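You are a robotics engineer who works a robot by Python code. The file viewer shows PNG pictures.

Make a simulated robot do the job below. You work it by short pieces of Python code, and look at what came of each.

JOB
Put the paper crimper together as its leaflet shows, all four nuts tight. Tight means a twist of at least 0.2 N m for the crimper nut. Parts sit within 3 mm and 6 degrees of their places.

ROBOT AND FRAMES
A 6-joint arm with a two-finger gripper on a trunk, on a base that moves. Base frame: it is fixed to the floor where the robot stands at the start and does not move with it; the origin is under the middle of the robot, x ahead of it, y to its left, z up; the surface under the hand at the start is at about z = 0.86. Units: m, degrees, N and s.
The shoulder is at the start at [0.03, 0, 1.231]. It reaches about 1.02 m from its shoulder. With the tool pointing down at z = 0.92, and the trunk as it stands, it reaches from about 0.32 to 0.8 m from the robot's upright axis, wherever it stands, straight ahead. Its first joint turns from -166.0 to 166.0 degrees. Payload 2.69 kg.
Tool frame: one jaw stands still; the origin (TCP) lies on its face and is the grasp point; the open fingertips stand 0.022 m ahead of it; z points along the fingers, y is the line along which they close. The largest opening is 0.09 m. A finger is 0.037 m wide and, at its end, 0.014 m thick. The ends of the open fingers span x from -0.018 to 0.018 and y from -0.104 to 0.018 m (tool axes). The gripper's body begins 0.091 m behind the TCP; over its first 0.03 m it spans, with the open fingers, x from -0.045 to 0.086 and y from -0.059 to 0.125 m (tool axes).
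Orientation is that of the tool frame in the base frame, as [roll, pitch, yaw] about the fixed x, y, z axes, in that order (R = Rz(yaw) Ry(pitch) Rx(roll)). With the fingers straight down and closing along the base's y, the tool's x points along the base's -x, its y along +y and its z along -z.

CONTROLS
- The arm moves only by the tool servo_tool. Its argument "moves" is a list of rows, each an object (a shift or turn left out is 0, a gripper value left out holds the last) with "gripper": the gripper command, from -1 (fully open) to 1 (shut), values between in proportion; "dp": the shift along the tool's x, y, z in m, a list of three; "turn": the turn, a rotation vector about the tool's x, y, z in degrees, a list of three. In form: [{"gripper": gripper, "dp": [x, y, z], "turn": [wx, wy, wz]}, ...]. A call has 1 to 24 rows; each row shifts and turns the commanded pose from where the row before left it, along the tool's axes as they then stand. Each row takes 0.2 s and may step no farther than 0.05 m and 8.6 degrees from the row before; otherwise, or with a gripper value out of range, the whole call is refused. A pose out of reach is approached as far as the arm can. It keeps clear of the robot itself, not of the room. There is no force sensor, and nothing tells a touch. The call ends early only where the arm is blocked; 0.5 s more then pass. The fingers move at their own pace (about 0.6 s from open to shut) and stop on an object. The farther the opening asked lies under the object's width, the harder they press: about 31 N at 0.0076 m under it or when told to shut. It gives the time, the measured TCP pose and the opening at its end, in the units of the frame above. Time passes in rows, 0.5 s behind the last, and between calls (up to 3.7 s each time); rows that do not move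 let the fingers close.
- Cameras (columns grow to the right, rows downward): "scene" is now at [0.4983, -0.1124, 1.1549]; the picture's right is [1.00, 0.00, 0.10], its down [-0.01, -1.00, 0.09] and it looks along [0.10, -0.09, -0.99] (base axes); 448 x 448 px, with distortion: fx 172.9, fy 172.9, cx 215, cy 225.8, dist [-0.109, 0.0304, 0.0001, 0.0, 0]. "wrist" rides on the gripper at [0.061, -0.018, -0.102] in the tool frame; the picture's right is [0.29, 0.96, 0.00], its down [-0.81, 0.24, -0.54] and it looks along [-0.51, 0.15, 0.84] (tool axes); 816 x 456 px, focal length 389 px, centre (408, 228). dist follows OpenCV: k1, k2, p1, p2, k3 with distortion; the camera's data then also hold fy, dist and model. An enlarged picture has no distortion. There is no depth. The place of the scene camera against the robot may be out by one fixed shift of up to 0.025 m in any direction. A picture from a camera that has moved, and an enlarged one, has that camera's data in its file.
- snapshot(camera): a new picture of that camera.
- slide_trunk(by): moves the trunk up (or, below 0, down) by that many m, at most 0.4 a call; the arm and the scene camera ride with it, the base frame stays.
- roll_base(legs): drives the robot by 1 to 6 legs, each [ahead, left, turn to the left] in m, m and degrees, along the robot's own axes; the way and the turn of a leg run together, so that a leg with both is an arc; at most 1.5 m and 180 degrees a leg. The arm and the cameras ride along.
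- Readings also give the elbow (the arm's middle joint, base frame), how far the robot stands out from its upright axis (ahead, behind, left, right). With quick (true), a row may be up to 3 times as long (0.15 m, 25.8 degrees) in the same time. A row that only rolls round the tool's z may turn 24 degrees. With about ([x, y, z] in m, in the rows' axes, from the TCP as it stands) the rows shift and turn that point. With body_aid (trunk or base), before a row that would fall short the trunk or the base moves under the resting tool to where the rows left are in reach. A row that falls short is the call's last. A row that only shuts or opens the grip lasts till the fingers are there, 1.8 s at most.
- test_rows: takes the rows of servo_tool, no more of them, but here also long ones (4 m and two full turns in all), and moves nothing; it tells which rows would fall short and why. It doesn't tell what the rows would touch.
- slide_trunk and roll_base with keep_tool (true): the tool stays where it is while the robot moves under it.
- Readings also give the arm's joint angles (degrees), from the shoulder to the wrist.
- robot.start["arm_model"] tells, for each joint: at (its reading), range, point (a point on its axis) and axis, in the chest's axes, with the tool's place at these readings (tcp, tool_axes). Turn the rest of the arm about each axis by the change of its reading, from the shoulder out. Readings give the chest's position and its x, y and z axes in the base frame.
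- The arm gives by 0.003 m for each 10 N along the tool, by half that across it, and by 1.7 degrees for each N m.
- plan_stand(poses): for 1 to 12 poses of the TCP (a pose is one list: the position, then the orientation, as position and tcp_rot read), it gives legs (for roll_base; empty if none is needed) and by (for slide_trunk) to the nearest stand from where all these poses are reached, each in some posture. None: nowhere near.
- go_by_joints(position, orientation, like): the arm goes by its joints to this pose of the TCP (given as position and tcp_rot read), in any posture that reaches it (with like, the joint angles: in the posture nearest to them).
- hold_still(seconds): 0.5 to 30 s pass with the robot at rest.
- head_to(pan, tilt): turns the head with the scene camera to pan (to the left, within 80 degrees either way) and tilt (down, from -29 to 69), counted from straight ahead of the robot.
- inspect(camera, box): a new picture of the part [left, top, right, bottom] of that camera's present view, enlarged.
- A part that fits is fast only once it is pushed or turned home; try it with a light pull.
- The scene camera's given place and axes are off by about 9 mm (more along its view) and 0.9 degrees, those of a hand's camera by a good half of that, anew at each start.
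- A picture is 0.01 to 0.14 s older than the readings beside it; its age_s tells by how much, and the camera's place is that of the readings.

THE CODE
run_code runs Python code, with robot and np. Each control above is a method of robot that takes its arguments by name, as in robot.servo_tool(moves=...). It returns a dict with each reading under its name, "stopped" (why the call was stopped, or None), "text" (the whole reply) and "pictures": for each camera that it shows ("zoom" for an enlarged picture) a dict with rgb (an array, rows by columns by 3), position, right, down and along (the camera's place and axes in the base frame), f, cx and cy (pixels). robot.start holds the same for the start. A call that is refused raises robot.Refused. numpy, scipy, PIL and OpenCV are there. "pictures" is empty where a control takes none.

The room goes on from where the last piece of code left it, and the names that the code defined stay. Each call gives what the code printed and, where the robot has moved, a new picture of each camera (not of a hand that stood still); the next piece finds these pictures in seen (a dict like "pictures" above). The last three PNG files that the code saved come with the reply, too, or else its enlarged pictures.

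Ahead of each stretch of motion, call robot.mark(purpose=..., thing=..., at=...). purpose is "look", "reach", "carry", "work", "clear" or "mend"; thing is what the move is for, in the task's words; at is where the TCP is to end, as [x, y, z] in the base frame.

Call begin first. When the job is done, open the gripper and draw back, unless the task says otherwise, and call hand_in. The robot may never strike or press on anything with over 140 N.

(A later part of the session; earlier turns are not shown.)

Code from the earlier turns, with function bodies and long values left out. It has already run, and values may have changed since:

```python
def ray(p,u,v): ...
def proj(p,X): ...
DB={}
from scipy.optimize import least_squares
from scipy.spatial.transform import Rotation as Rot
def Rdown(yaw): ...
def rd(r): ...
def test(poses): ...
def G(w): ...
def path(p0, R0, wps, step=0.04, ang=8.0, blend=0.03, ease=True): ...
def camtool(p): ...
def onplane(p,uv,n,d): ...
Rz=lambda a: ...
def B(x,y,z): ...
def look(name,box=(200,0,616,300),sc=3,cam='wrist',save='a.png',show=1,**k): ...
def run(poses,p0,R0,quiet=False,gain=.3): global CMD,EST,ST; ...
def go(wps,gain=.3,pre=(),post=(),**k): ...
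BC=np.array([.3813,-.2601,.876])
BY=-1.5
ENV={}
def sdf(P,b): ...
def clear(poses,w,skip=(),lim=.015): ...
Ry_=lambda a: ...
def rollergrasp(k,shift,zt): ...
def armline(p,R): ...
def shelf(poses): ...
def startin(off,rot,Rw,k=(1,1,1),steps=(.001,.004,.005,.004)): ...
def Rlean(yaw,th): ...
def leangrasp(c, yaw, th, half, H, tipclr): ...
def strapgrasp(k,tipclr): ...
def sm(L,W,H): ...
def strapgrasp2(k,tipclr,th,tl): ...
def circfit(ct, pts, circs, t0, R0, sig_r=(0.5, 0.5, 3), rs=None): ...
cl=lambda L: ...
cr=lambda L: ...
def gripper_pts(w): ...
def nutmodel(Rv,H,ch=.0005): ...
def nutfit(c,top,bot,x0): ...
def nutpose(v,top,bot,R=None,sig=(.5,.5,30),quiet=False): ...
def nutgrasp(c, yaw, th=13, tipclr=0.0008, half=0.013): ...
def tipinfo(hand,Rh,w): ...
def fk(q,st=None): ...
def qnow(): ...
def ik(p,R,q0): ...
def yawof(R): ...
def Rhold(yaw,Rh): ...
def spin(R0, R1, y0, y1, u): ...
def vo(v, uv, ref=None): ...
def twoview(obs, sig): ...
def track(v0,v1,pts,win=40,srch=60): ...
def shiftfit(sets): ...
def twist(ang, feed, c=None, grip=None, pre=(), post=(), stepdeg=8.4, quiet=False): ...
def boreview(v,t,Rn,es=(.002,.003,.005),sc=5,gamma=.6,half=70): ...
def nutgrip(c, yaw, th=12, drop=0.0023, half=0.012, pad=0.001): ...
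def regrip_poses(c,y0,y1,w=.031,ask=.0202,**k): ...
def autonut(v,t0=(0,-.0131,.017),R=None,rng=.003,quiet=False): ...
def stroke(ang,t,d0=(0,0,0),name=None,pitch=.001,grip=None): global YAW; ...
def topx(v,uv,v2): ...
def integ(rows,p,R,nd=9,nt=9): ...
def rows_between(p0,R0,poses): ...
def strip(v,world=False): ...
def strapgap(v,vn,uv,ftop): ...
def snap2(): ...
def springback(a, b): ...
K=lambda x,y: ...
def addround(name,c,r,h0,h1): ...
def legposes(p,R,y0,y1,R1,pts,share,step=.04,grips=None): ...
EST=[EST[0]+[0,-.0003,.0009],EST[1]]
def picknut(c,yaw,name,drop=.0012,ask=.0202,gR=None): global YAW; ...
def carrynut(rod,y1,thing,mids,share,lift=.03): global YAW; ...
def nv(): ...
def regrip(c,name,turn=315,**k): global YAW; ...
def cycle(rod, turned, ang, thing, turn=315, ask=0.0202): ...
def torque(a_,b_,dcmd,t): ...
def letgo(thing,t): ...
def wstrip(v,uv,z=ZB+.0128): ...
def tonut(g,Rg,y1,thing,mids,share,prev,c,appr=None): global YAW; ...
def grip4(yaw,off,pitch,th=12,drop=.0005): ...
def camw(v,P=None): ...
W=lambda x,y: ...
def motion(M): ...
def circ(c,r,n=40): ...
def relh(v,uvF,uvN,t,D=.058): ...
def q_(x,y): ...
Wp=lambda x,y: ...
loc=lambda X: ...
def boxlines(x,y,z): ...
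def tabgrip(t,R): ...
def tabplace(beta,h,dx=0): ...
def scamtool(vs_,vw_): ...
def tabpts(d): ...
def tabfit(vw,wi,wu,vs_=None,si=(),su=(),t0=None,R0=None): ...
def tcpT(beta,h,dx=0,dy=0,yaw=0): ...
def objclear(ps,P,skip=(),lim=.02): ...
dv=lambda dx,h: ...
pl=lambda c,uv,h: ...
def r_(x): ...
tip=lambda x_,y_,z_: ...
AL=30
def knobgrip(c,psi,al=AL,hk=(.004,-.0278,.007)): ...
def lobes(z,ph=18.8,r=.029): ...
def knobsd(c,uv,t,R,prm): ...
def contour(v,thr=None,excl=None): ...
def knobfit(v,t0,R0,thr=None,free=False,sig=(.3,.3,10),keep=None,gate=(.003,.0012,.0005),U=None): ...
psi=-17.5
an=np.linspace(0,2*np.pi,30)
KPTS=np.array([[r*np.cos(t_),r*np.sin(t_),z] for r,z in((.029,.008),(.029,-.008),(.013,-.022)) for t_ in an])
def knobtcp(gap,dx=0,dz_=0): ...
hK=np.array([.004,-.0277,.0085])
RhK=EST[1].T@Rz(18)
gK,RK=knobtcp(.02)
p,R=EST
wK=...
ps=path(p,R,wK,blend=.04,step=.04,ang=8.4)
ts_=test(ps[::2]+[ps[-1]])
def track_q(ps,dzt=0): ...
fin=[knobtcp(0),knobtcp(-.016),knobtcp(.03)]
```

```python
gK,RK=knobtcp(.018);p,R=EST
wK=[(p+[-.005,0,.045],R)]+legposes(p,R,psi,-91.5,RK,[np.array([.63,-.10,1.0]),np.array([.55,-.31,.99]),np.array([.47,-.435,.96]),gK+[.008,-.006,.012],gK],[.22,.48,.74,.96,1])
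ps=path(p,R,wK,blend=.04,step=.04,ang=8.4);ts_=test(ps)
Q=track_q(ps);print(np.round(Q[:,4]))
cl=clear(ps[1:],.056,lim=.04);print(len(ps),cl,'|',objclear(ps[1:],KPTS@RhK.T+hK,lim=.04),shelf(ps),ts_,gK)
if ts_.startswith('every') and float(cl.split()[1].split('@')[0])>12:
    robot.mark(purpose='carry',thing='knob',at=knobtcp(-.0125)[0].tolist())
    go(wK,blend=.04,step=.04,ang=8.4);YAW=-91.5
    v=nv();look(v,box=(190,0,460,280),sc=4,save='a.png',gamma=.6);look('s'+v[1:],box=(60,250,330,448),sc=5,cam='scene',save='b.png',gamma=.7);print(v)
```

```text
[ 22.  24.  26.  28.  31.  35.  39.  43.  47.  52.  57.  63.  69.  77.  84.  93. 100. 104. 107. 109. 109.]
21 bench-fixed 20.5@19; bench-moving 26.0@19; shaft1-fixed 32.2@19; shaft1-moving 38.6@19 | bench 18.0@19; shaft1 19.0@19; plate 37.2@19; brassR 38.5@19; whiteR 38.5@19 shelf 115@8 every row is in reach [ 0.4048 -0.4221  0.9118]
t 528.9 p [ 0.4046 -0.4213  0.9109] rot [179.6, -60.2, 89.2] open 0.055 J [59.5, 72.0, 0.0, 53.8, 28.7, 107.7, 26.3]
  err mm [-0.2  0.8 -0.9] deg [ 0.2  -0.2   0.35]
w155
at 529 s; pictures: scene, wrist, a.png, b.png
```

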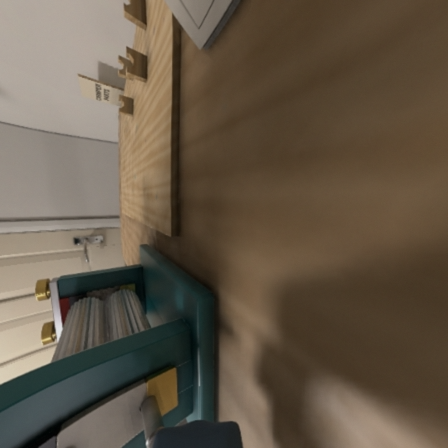

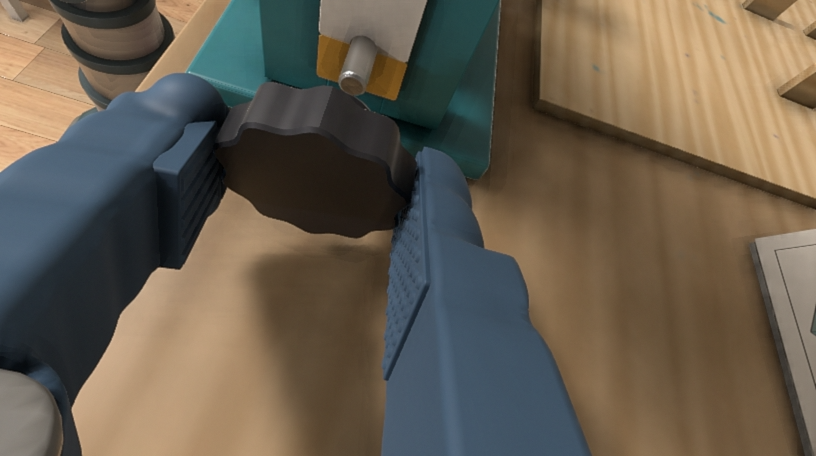

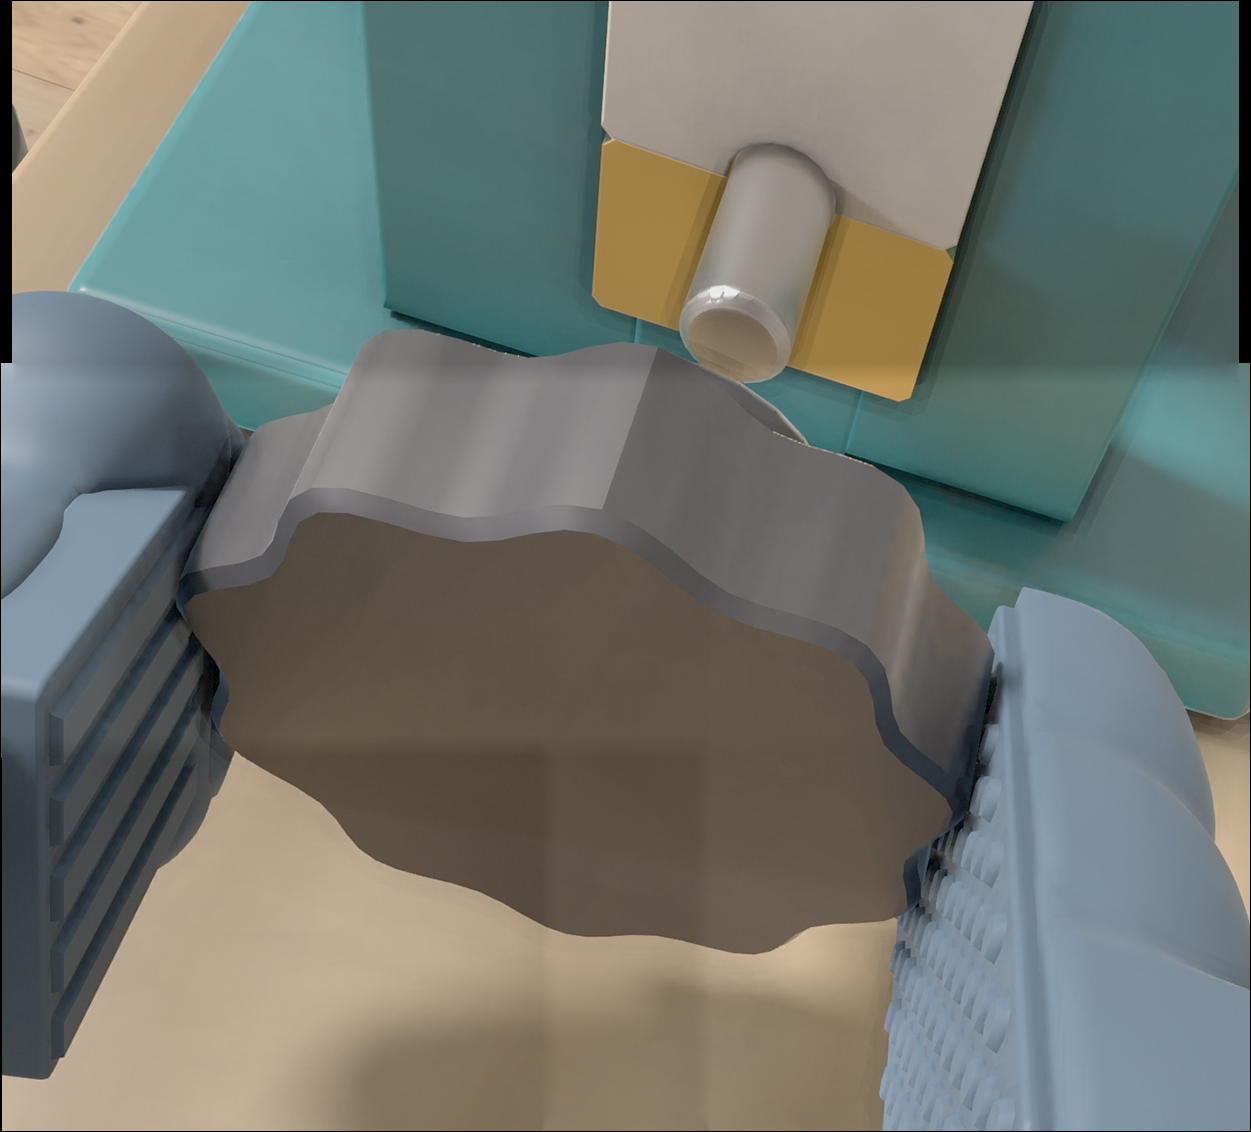

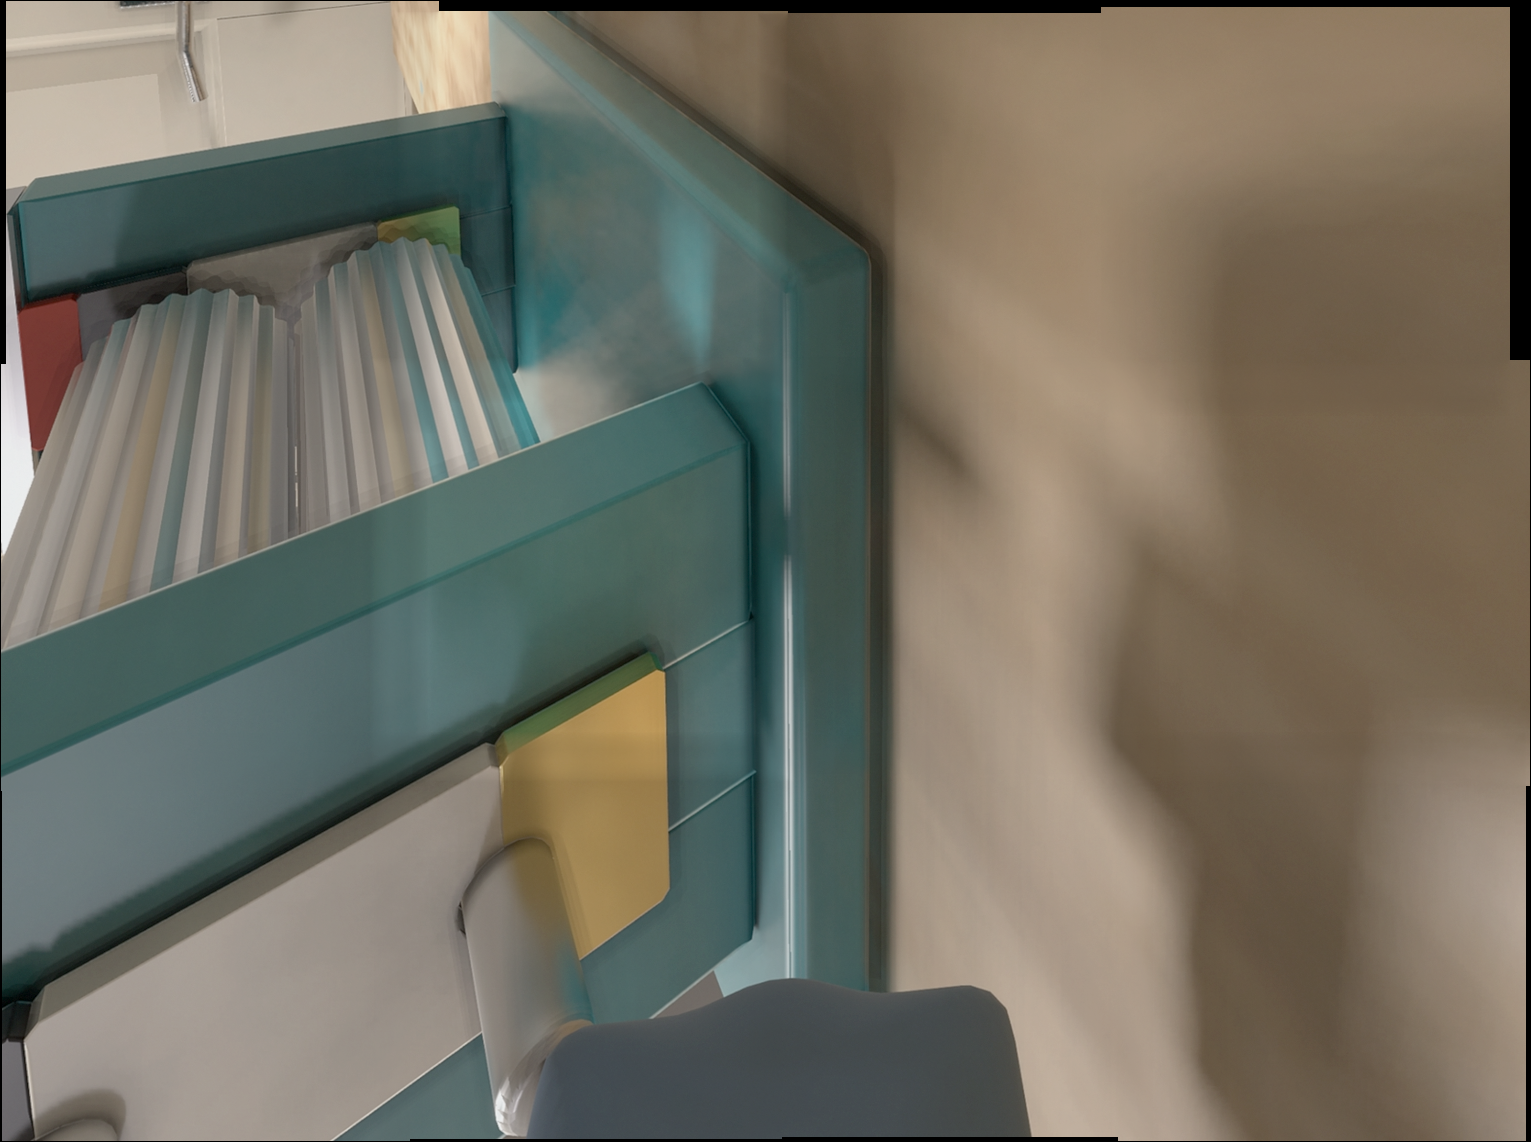

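```python
ct=camtool(DB['w155']);cs=scamtool('s155','w155')
TOP=np.array([(187,603),(225,589),(270,577),(291,545),(301,522),(320,512),(360,515),(420,531),(470,542),(520,537),(567,530),(600,534),(640,555),(690,595),(740,620),(790,636),(835,646),(858,667),(872,700),(884,745),(920,783),(952,812),(240,754),(280,780),(322,803),(355,842),(385,864),(430,877),(480,893),(545,927),(580,936),(640,935),(700,945),(745,954),(770,950),(815,926),(860,922),(895,917)],float)
SHO=np.array([(190,570),(230,561),(262,553),(290,501),(315,488),(350,488),(410,505),(468,517),(520,512),(570,504),(604,509),(650,533),(710,580),(770,608),(830,623),(865,643),(885,675)],float)
BOT=np.array([(385,331),(420,330),(480,346),(530,357),(580,348),(625,342),(657,347),(700,366),(790,442),(840,455),(875,466),(905,487),(920,515),(928,570),(960,610),(993,650),(270,420),(325,406)],float)
HUB=np.array([(745,382),(775,405),(803,433)],float)
def loc2(c,U,t,R,z):
    o=R.T@(c['position']-t);D=(np.outer((U[:,0]-c['cx'])/c['f'],c['right'])+np.outer((U[:,1]-c['cy'])/c['f'],c['down'])+c['along'])@R
    s_=(z-o[2])/D[:,2];return o[0]+s_*D[:,0],o[1]+s_*D[:,1]
def kres(x,c,sets):
    t_=hK+x[:3];R_=RhK@Rot.from_rotvec(x[3:6]).as_matrix();A_,ch,chb=.0014+x[6],.0013+x[7],.0007+x[8];o=[]
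    for U,z,cut in ((sets[0],.008,ch),(sets[1],.008-ch,0),(sets[2],-.008+chb,0)):
        X_,Y_=loc2(c,U,t_,R_,z);o+=list((np.hypot(X_,Y_)-(.029-A_+A_*np.cos(10*np.arctan2(Y_,X_))-cut))/.0002)
    return np.r_[o,x[6:]/.0006,x[3:5]/np.radians(2)]
s=least_squares(kres,np.zeros(9),args=(ct,(TOP,SHO,BOT)),x_scale=.001,loss='soft_l1');x=s.x
hK2=hK+x[:3];RhK2=RhK@Rot.from_rotvec(x[3:6]).as_matrix();print('knob',np.round(hK2*1e3,2),np.round(np.degrees(x[3:6]),2),np.round(x[6:]*1e3,2),'rms',s.fun.std().round(2));print('sd',np.round(np.sqrt(np.diag(np.linalg.inv(s.jac.T@s.jac)))[:6]*[1e3,1e3,1e3,57,57,57],2))
for z in (-.021,-.022): print('hub r',np.round(np.hypot(*loc2(ct,HUB,hK2,RhK2,z))*1e3,2))
# crimper
Rc0=EST[1].T@Rz(BY);tc0=EST[1].T@(BC-EST[0])
WP=[((-.04,-.088,0),(387,306)),((.04,-.088,0),(1066,521)),((-.0695,-.0995,0),(80,288))]
SP=[((.04,-.088,0),(750,441)),((.04,-.072,0),(705,383)),((.0695,-.0995,0),(791,283)),((.04,.072,0),(508,116)),((.04,.088,0),(498,102))]
RING=np.array([(680,325),(700,292),(730,285),(770,305),(791,345),(780,374),(750,383),(700,361)],float)
WL=[(731,165),(708,238),(685,310),(835,215),(813,288),(791,358)];SL=[(466,905),(481,1005),(497,1105),(553,850),(573,932),(592,1015)]
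def linedist(c,uv,P,u):
    o,d=ray(c,*uv);n=np.cross(d,u);return abs((o-P)@n)/np.linalg.norm(n)
def cres(x,usescene=True):
    R_=Rc0@Rot.from_rotvec(x[3:6]).as_matrix();t_=tc0+x[:3];c2=dict(cs);c2['position']=cs['position']+x[6:9];T=lambda P:t_+R_@np.array(P);o=[]
    for P,uv in WP: o+=list((proj(ct,T(P))[0]-uv)/2.5)
    E=T([x[9],-.111+x[10],.035+x[11]]);u=R_[:,1]
    for uv in RING: o.append((np.linalg.norm(onplane(ct,uv,u,u@E)-E)-.005)/.00015)
    for uv in WL: o.append((linedist(ct,uv,E,u)-.005)/.00015)
    if usescene:
        for P,uv in SP: o+=list((proj(c2,T(P))[0]-uv)/3)
        for uv in SL: o.append((linedist(c2,uv,E,u)-.005)/.00015)
    return np.r_[o,x[3:6]/np.radians(.5),x[6:9]/.0008,x[9]/.0007,x[10]/.002,x[11]/.0007]
for us_ in (False,True):
    s=least_squares(cres,np.zeros(12),args=(us_,),x_scale=.001,loss='soft_l1');x=s.x
    Rcr=Rc0@Rot.from_rotvec(x[3:6]).as_matrix();tcr=tc0+x[:3];E=tcr+Rcr@[x[9],-.112+x[10],.035+x[11]]
    hubc=hK2-RhK2[:,2]*.022
    print(us_,np.round(x[:3]*1e3,1),np.round(np.degrees(x[3:6]),2),np.round(x[6:]*1e3,2),'shaft end - hub',np.round(Rcr.T@(E-hubc)*1e3,2),'hub axis',np.round(Rcr.T@-RhK2[:,2],4));print(np.round(s.fun,1))
```

```text
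knob [  3.39 -27.     7.3 ] [-0.05  0.21  0.3 ] [ 0.07 -0.25  0.67] rms 0.76
sd [0.15 0.06 0.26 0.11 0.11 0.2 ]
hub r [14.46 14.21 14.09]
hub r [13.47 13.3  13.33]
False [-1.   2.1 -0.8] [-0.33  0.41 -0.38] [-0.   -0.   -0.    0.43 -2.57  0.66] shaft end - hub [ 1.41 15.59  1.13] hub axis [-0.0115  0.9999  0.0091]
[ 1.7 -0.2  0.5 -0.2 -3.6  0.4  0.3  0.3  2.3  0.3 -1.   0.8  1.3 -0.   2.2  0.4 -1.1  0.5  0.6  0.1 -0.7  0.8 -0.8 -0.  -0.  -0.   0.6 -1.3  0.9]
True [-0.5  2.3 -1.3] [-0.15  0.08 -0.52] [-2.77  0.32 -0.5   0.63 -1.55 -0.32] shaft end - hub [ 1.28 16.32  0.38] hub axis [-0.0138  0.9999  0.0062]
[ 1.4 -0.4  0.9 -0.9 -3.8  0.6  0.5  0.5  2.7  0.7 -0.6  1.   1.6  0.3  2.6  0.7 -0.9  0.6  0.8  0.4  0.8  0.6  0.7 -0.4 -0.1 -0.3  0.6  0.2  0.2
 -0.2 -1.5 -0.5 -0.1  0.3 -0.5 -2.  -0.3  0.2 -1.  -3.5  0.4 -0.6  0.9 -0.8 -0.5]
at 529 s; pictures: none, as the robot has not moved
```

```python
p,R=EST;hubw=p+R@hubc;Rw=R@Rcr;uy=Rw[:,1]
a0=R@-RhK2[:,2];dR=Rot.from_rotvec(np.cross(a0,uy)*.8).as_matrix();R1=dR@R
kp=lambda s_:hubw+Rw@[.00135,0,.0007]+uy*s_-R1@hubc
run([(kp(.008),R1),(kp(.0135),R1),(kp(.0165),R1),(kp(.0195),R1),(kp(.022),R1)],p,R,gain=0)
v=nv();look(v,box=(190,0,460,280),sc=4,save='a.png',gamma=.6);print(v)
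```

```text
t 530.3 p [ 0.4053 -0.3992  0.911 ] rot [179.5, -59.7, 88.3] open 0.055 J [58.7, 68.3, 0.0, 61.6, 29.3, 103.0, 25.4]
  err mm [-1.2  1.  -1.3] deg [-0.08 -0.19 -0.11]
w156
at 530 s; pictures: scene, wrist, a.png
```

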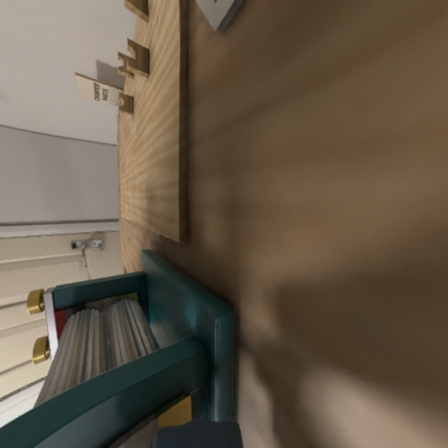

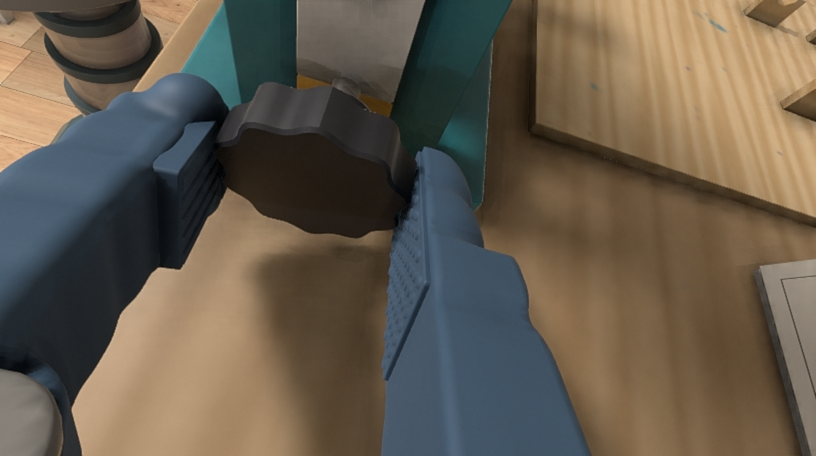

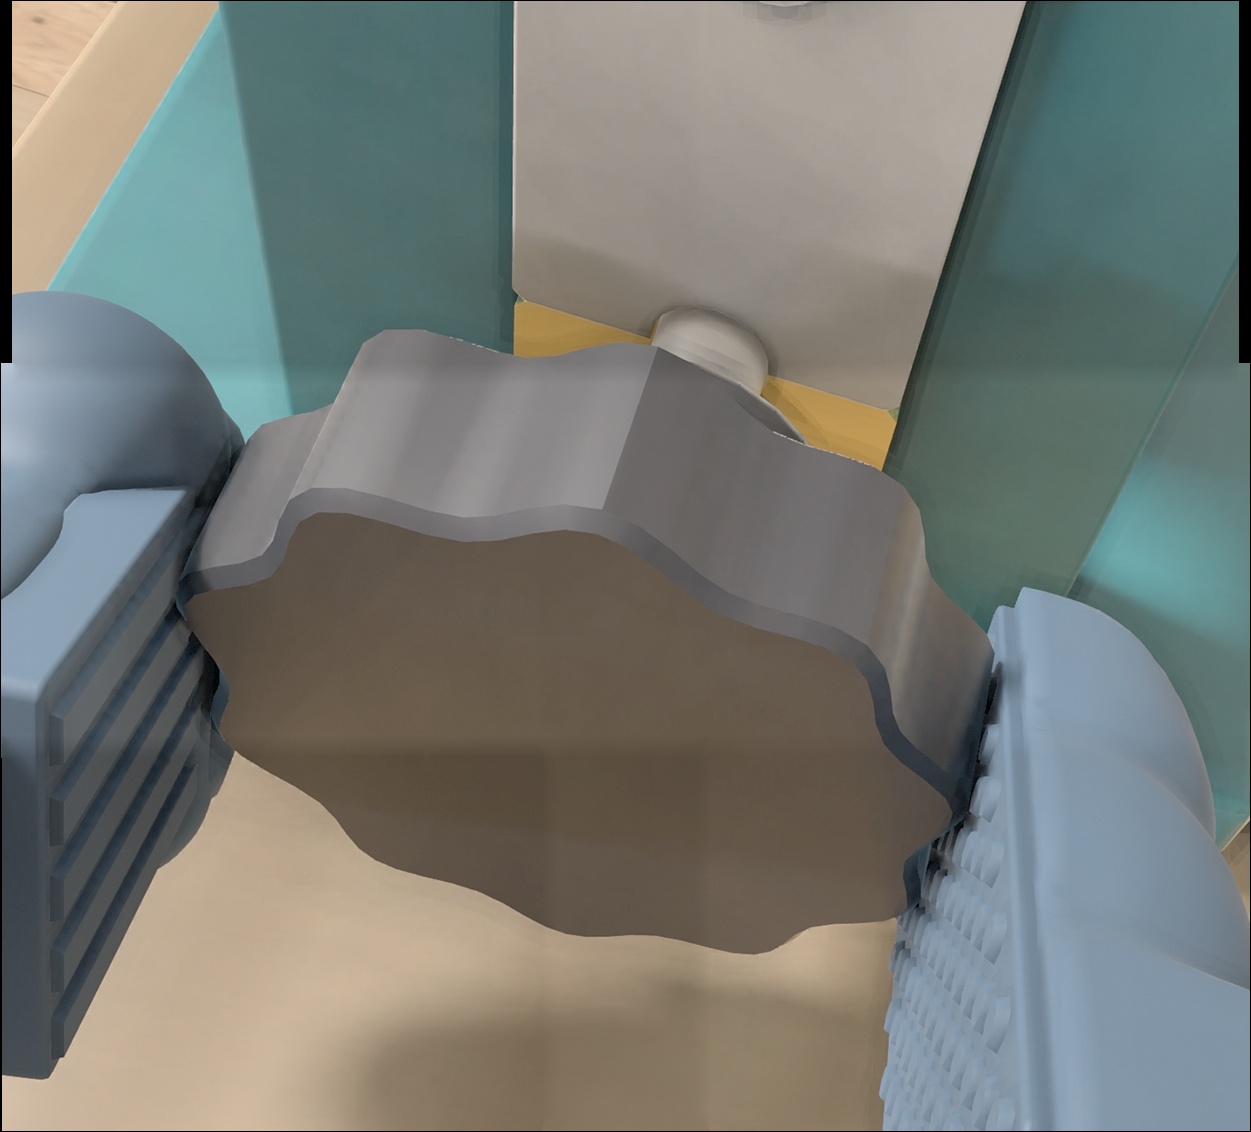

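```python
robot.mark(purpose='work',thing='knob',at=kp(.030).tolist())
p,R=EST;run([(kp(.026),R1),(kp(.0295),R1),(kp(.032),R1),(kp(.0345),R1),(kp(.0345),R1)],p,R,gain=0)
v=nv();look(v,box=(190,0,460,280),sc=4,save='a.png',gamma=.6);look('s'+v[1:],box=(0,250,300,448),sc=5,cam='scene',save='b.png',gamma=.7);print(v)
```

```text
t 531.3 p [ 0.4064 -0.3909  0.9119] rot [179.3, -59.4, 88.8] open 0.055 J [58.2, 66.9, 0.0, 64.6, 29.3, 101.4, 24.6]
  err mm [-0.5 -3.2 -0.4] deg [-0.39 -0.28  0.22]
w157
at 531 s; pictures: scene, wrist, a.png, b.png
```

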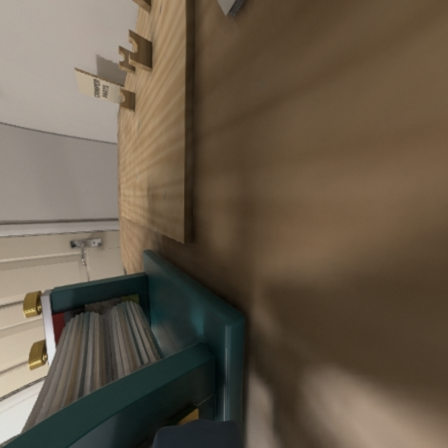

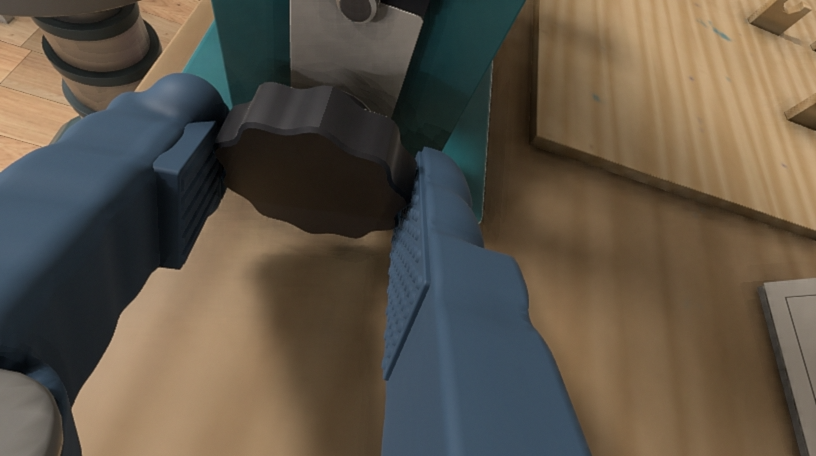

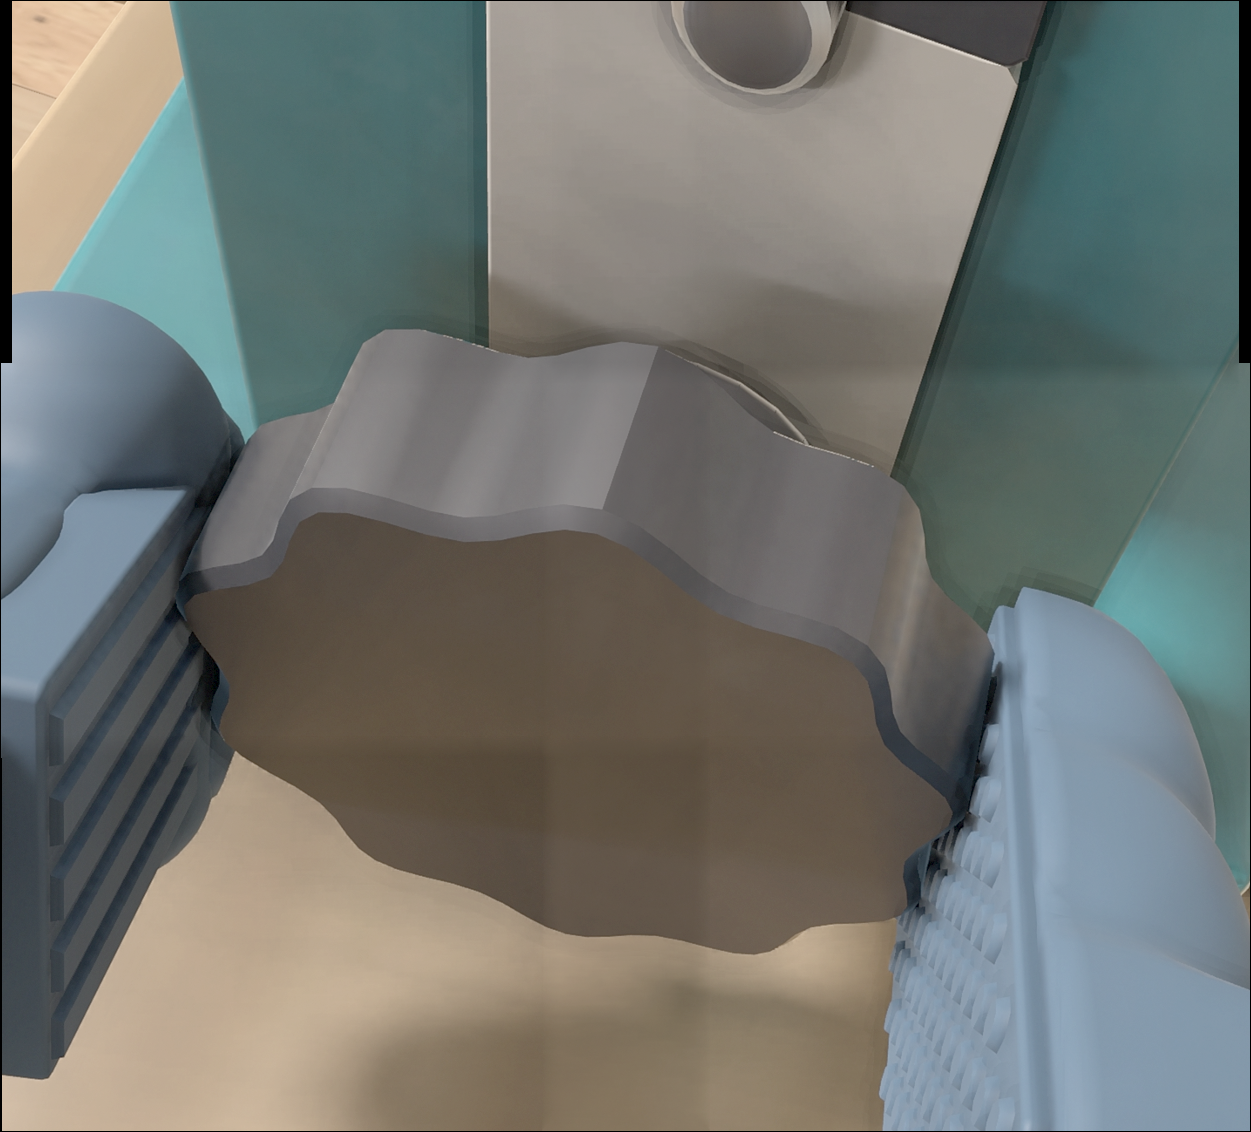

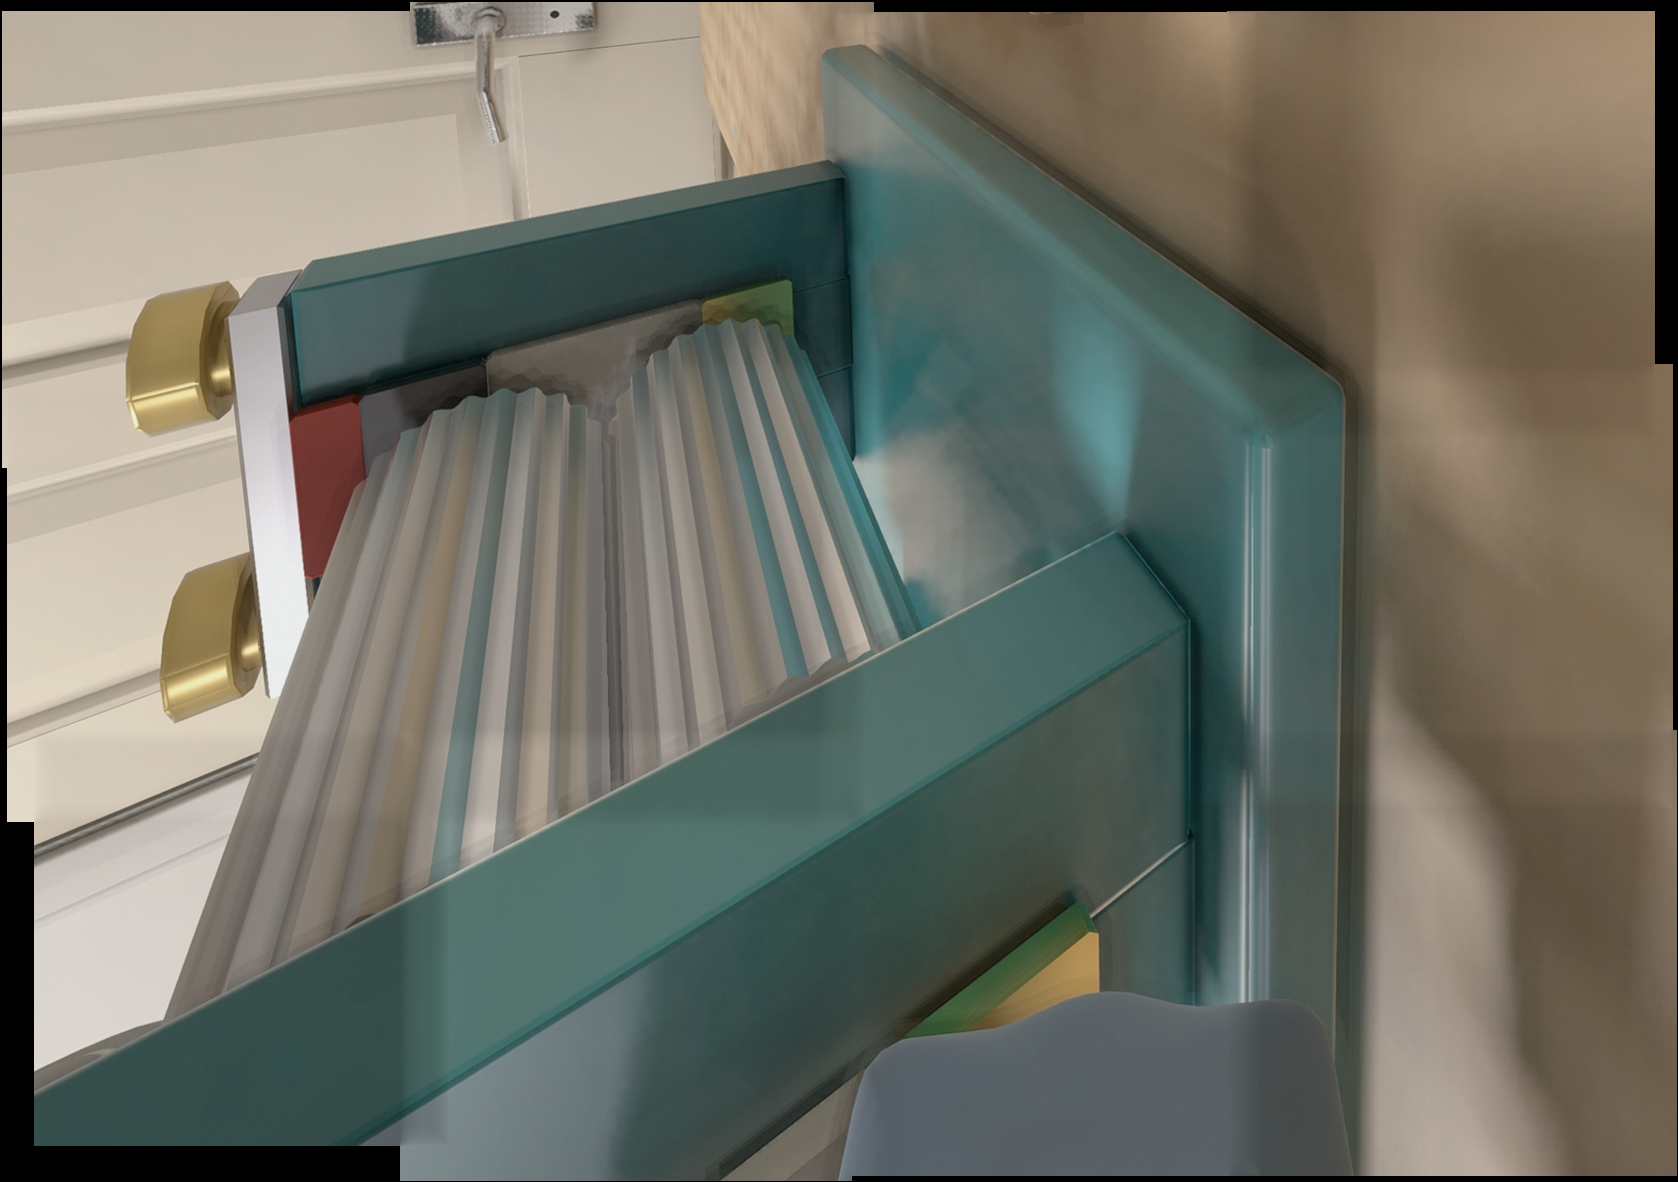

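```python
def crimpfit(vs_,vw_,SP,WP=(),sh=(-.00277,.00032,-.0005),P=None):
    c2=scamtool(vs_,vw_);c2['position']=c2['position']+np.array(sh);ct=camtool(DB[vw_]);p,R=P or rd(DB[vw_]['st'])
    Rc0=R.T@Rz(BY);tc0=R.T@(BC-p)
    def r(x):
        R_=Rc0@Rot.from_rotvec(x[3:6]).as_matrix();t_=tc0+x[:3];o=[]
        for P_,uv in SP: o+=list((proj(c2,t_+R_@np.array(P_))[0]-uv)/3)
        for P_,uv in WP: o+=list((proj(ct,t_+R_@np.array(P_))[0]-uv)/3)
        return np.r_[o,x[3:]/np.radians(.5)]
    s=least_squares(r,np.zeros(6),x_scale=.001,loss='soft_l1');x=s.x;R_=Rc0@Rot.from_rotvec(x[3:6]).as_matrix();t_=tc0+x[:3]
    print(vs_,'hub face in crimper',np.round(R_.T@(hubc-t_)*1e3,2),np.round(s.fun,1));return t_,R_
# model points taken from the first view, so that both fits share them
c2=scamtool('s155','w155');c2['position']=c2['position']+[-.00277,.00032,-.0005]
def mp(uv,ax,val):
    n=Rcr[:,ax];return Rcr.T@(onplane(c2,uv,n,n@tcr+val)-tcr)
prs=[((750,441),(1190,620),1,-.088),((705,383),(1121,532),0,.04),((752,617),(1193,835),1,-.088),((665,671),(1099,933),1,-.0915),((508,116),(845,178),1,.072),((20,203),(293,292),1,.072),((458,207),(791,281),1,.0685),((75,297),(357,398),1,.0685)]
MP=[mp(u0,ax,val) for u0,u1,ax,val in prs];print(np.round(np.array(MP)*1e3,1))
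crimpfit('s155','w155',[(m_,pr_[0]) for m_,pr_ in zip(MP,prs)]);crimpfit('s157','w157',[(m_,pr_[1]) for m_,pr_ in zip(MP,prs)]);
```

```text
[[ 40.5 -88.    0.4]
 [ 40.  -72.1   0.4]
 [ 12.9 -88.    0.4]
 [ 16.2 -91.5  14.7]
 [ 40.2  72.    0.5]
 [ 40.3  72.  104.4]
 [ 17.6  68.5  15.3]
 [ 16.8  68.5  96.2]]
s155 hub face in crimper [  -0.89 -129.71   34.2 ] [ 0.  -0.1  0.  -0.1  0.   0.  -0.   0.   0.1  0.1  0.  -0.   0.   0.1 -0.   0.  -0.1 -0.  -0.4]
s157 hub face in crimper [  1.38 -98.05  35.19] [ 0.7 -0.1  0.1  0.1 -0.3  0.6 -0.5 -0.6  0.4 -0.2 -0.1  0.1  0.2 -0.1 -0.2  0.4 -0.2 -0.1 -0.4]
at 531 s; pictures: none, as the robot has not moved
```

```python
robot.mark(purpose='work',thing='knob',at=kp(.027).tolist())
p,R=EST;run([(kp(.030),R1),(kp(.027),R1)],p,R,gain=0)
v=nv();look(v,box=(190,0,460,280),sc=4,save='a.png',gamma=.6);look('s'+v[1:],box=(0,250,300,448),sc=5,cam='scene',save='b.png',gamma=.7);print(v)
```

```text
t 532.1 p [ 0.4058 -0.3935  0.9113] rot [179.5, -59.7, 88.5] open 0.055 J [58.5, 67.7, 0.0, 63.1, 29.3, 102.2, 25.0]
  err mm [-0.9  1.7 -1. ] deg [-0.08 -0.19  0.09]
w158
at 532 s; pictures: scene, wrist, a.png, b.png
```

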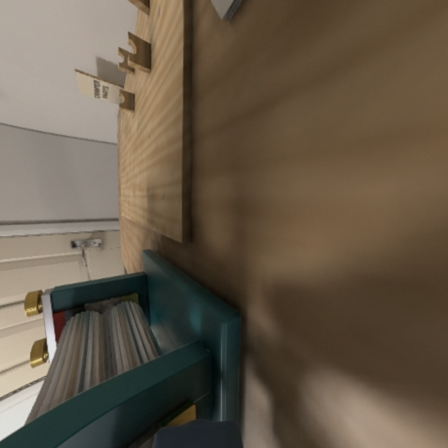

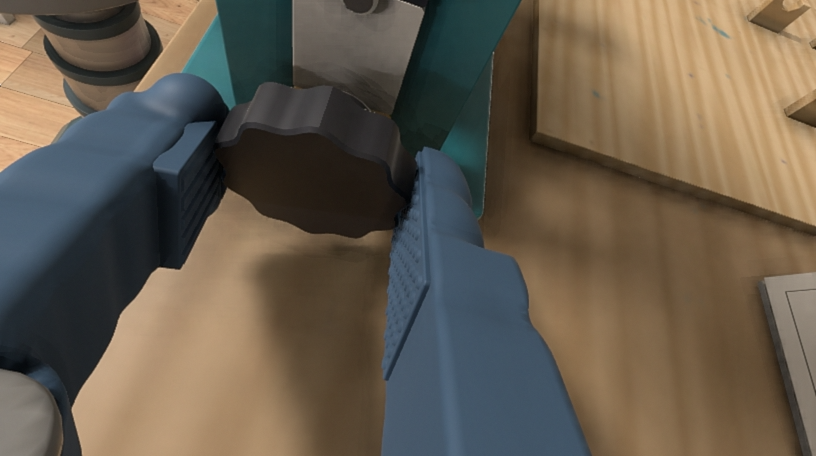

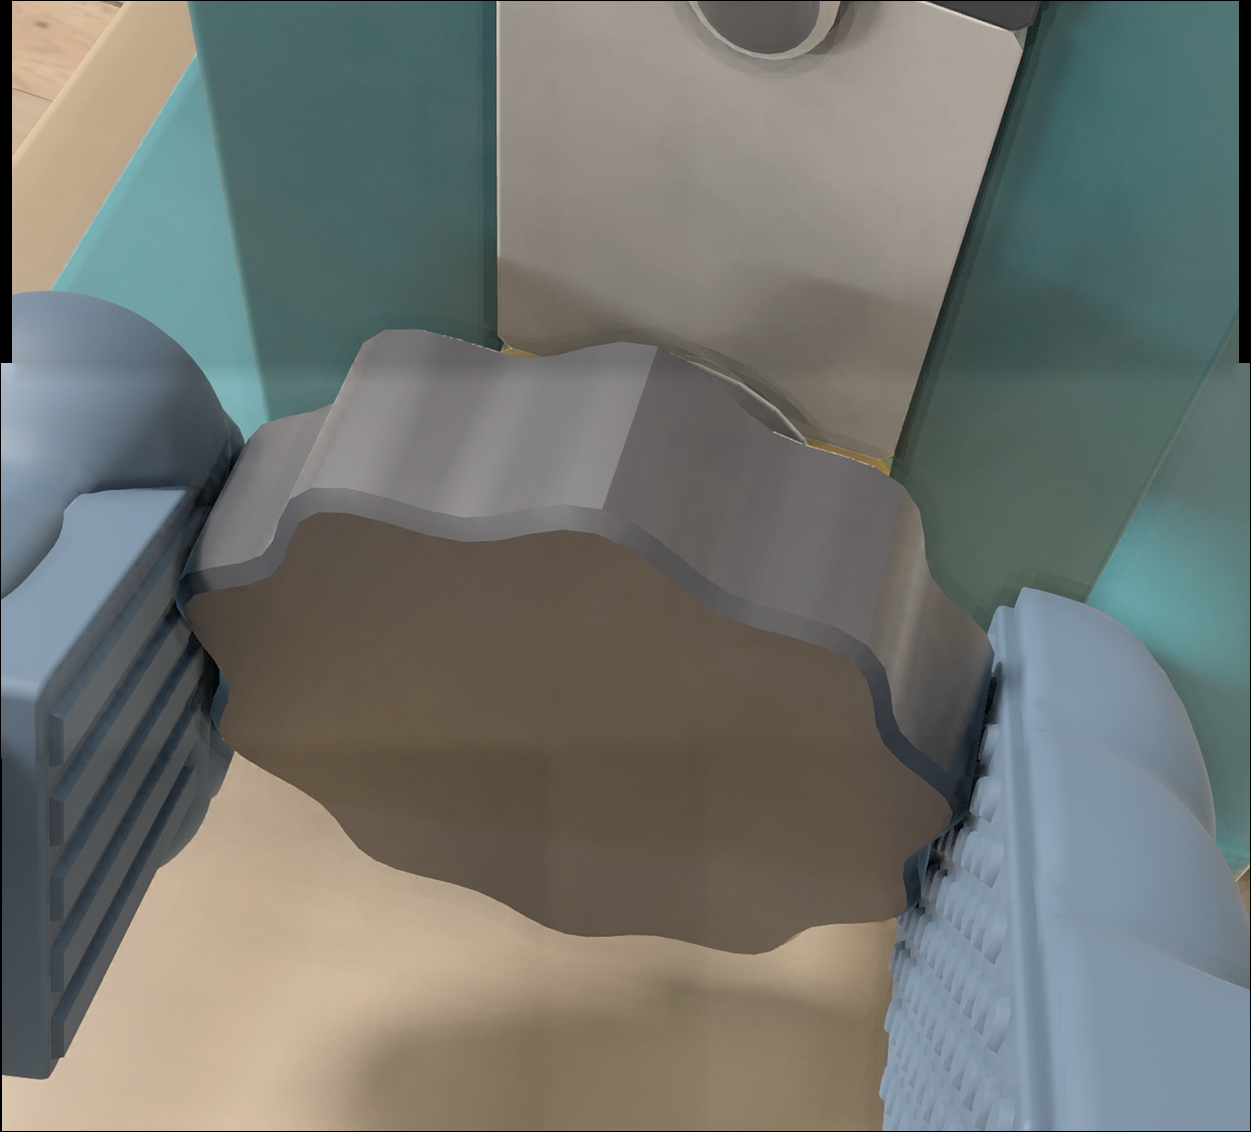

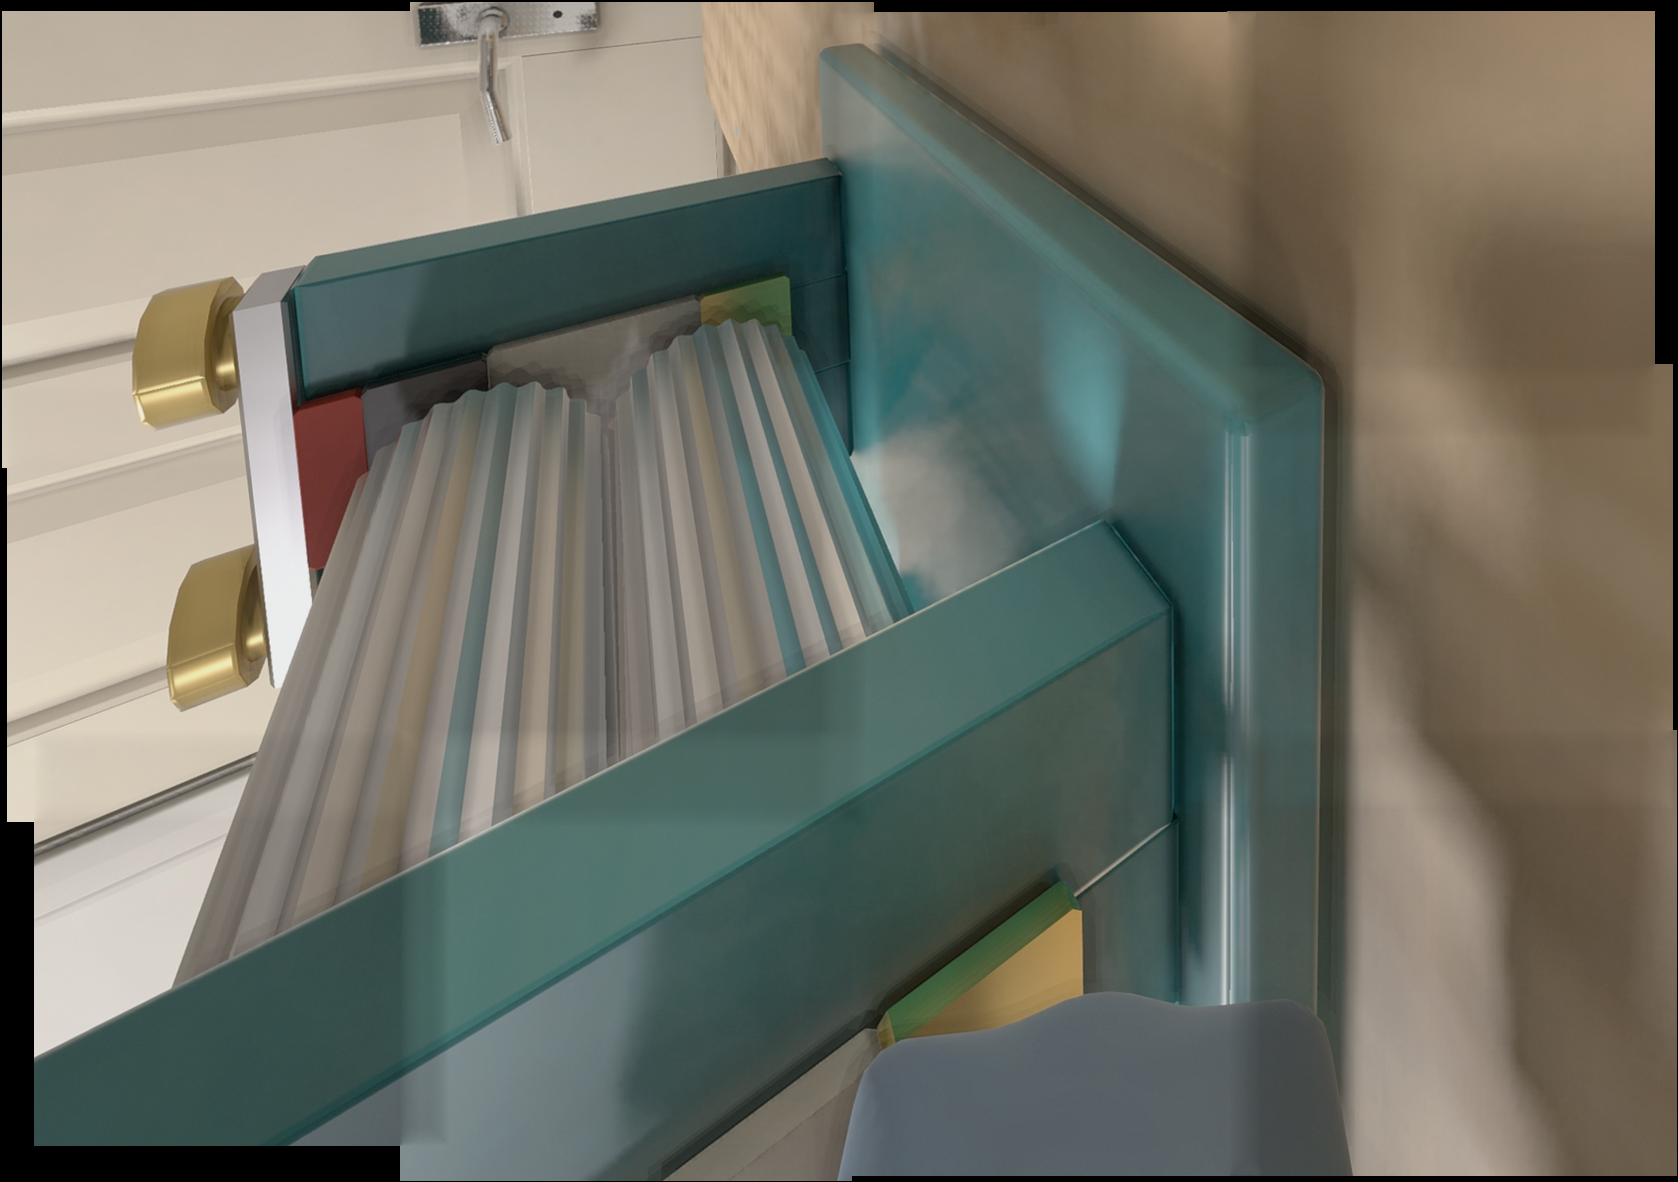

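```python
U8=[(1172,606),(1104,520),(1175,818),(1082,910),(841,175),(298,288),(788,277),(361,392)]
t8,R8=crimpfit('s158','w158',list(zip(MP,U8)))
for k in('s157','s158'):
    pass
print(np.round(track('s157','s158',[(735,325),(680,345),(790,345),(520,395),(450,415),(790,285),(295,295)],win=22,srch=20),1))
```

```text
s158 hub face in crimper [   0.01 -100.94   34.37] [ 0.4 -0.1  0.7  0.3 -0.3  0.2 -1.  -0.5  0.8 -0.1 -0.3  0.   0.5  0.  -0.3  0.4 -0.3 -0.2 -0.4]
[[734.7 325.5   1. ]
 [679.7 345.5   1. ]
 [789.  344.2   1. ]
 [519.9 389.1   1. ]
 [450.6 408.6   1. ]
 [787.7 281.2   1. ]
 [298.8 290.2   1. ]]
at 532 s; pictures: none, as the robot has not moved
```

```python
p,R=EST;q=kp(.0288)
robot.mark(purpose='work',thing='knob',at=q.tolist())
run([(q,R1),(q,R1)],p,R,gain=0,quiet=True)
e1=q+R1@[0,.003,0];e2=q+R1@[0,.005,-.04];Rf=Rz(-91.5)@Ry_(32)@Rdown(0);e3=np.array([.405,-.46,1.05])
pre=[(q,R1,G(.072)),(q+R1@[0,.003,-.005],R1)]
w3=[(e2,R1),(e3,Rf,.09)];ps=pre+path(pre[-1][0],R1,w3,blend=.025)
ts_=test(ps);print(ts_,np.round(track_q(ps)[:,4]),clear(ps[1:],.09,lim=.03))
if ts_.startswith('every'):
    robot.mark(purpose='clear',thing='knob',at=e3.tolist())
    go(w3,pre=pre,blend=.025)
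    v=nv();look(v,box=(100,0,620,330),sc=3,save='a.png',gamma=.8);look('s'+v[1:],box=(0,200,330,448),sc=4,cam='scene',save='b.png',gamma=.7);print(v)
```

```text
every row is in reach [103. 104. 107. 107. 103.  99.  95.  94.] frameR-fixed 20.2@0; bench-fixed 23.5@0; whiteR-fixed 24.0@0; rodRF-fixed 25.3@0; brassR-fixed 25.4@0; shaft1-fixed 27.1@0; plate-fixed 29.0@0
t 535.1 p [ 0.4048 -0.4596  1.0481] rot [179.9, -32.0, 88.4] open 0.0902 J [57.7, 48.6, 0.0, 65.5, 17.2, 92.9, 30.6]
  err mm [-0.2  0.4 -1.9] deg [-0.   -0.08 -0.15]
w159
at 535 s; pictures: scene, wrist, a.png, b.png
```

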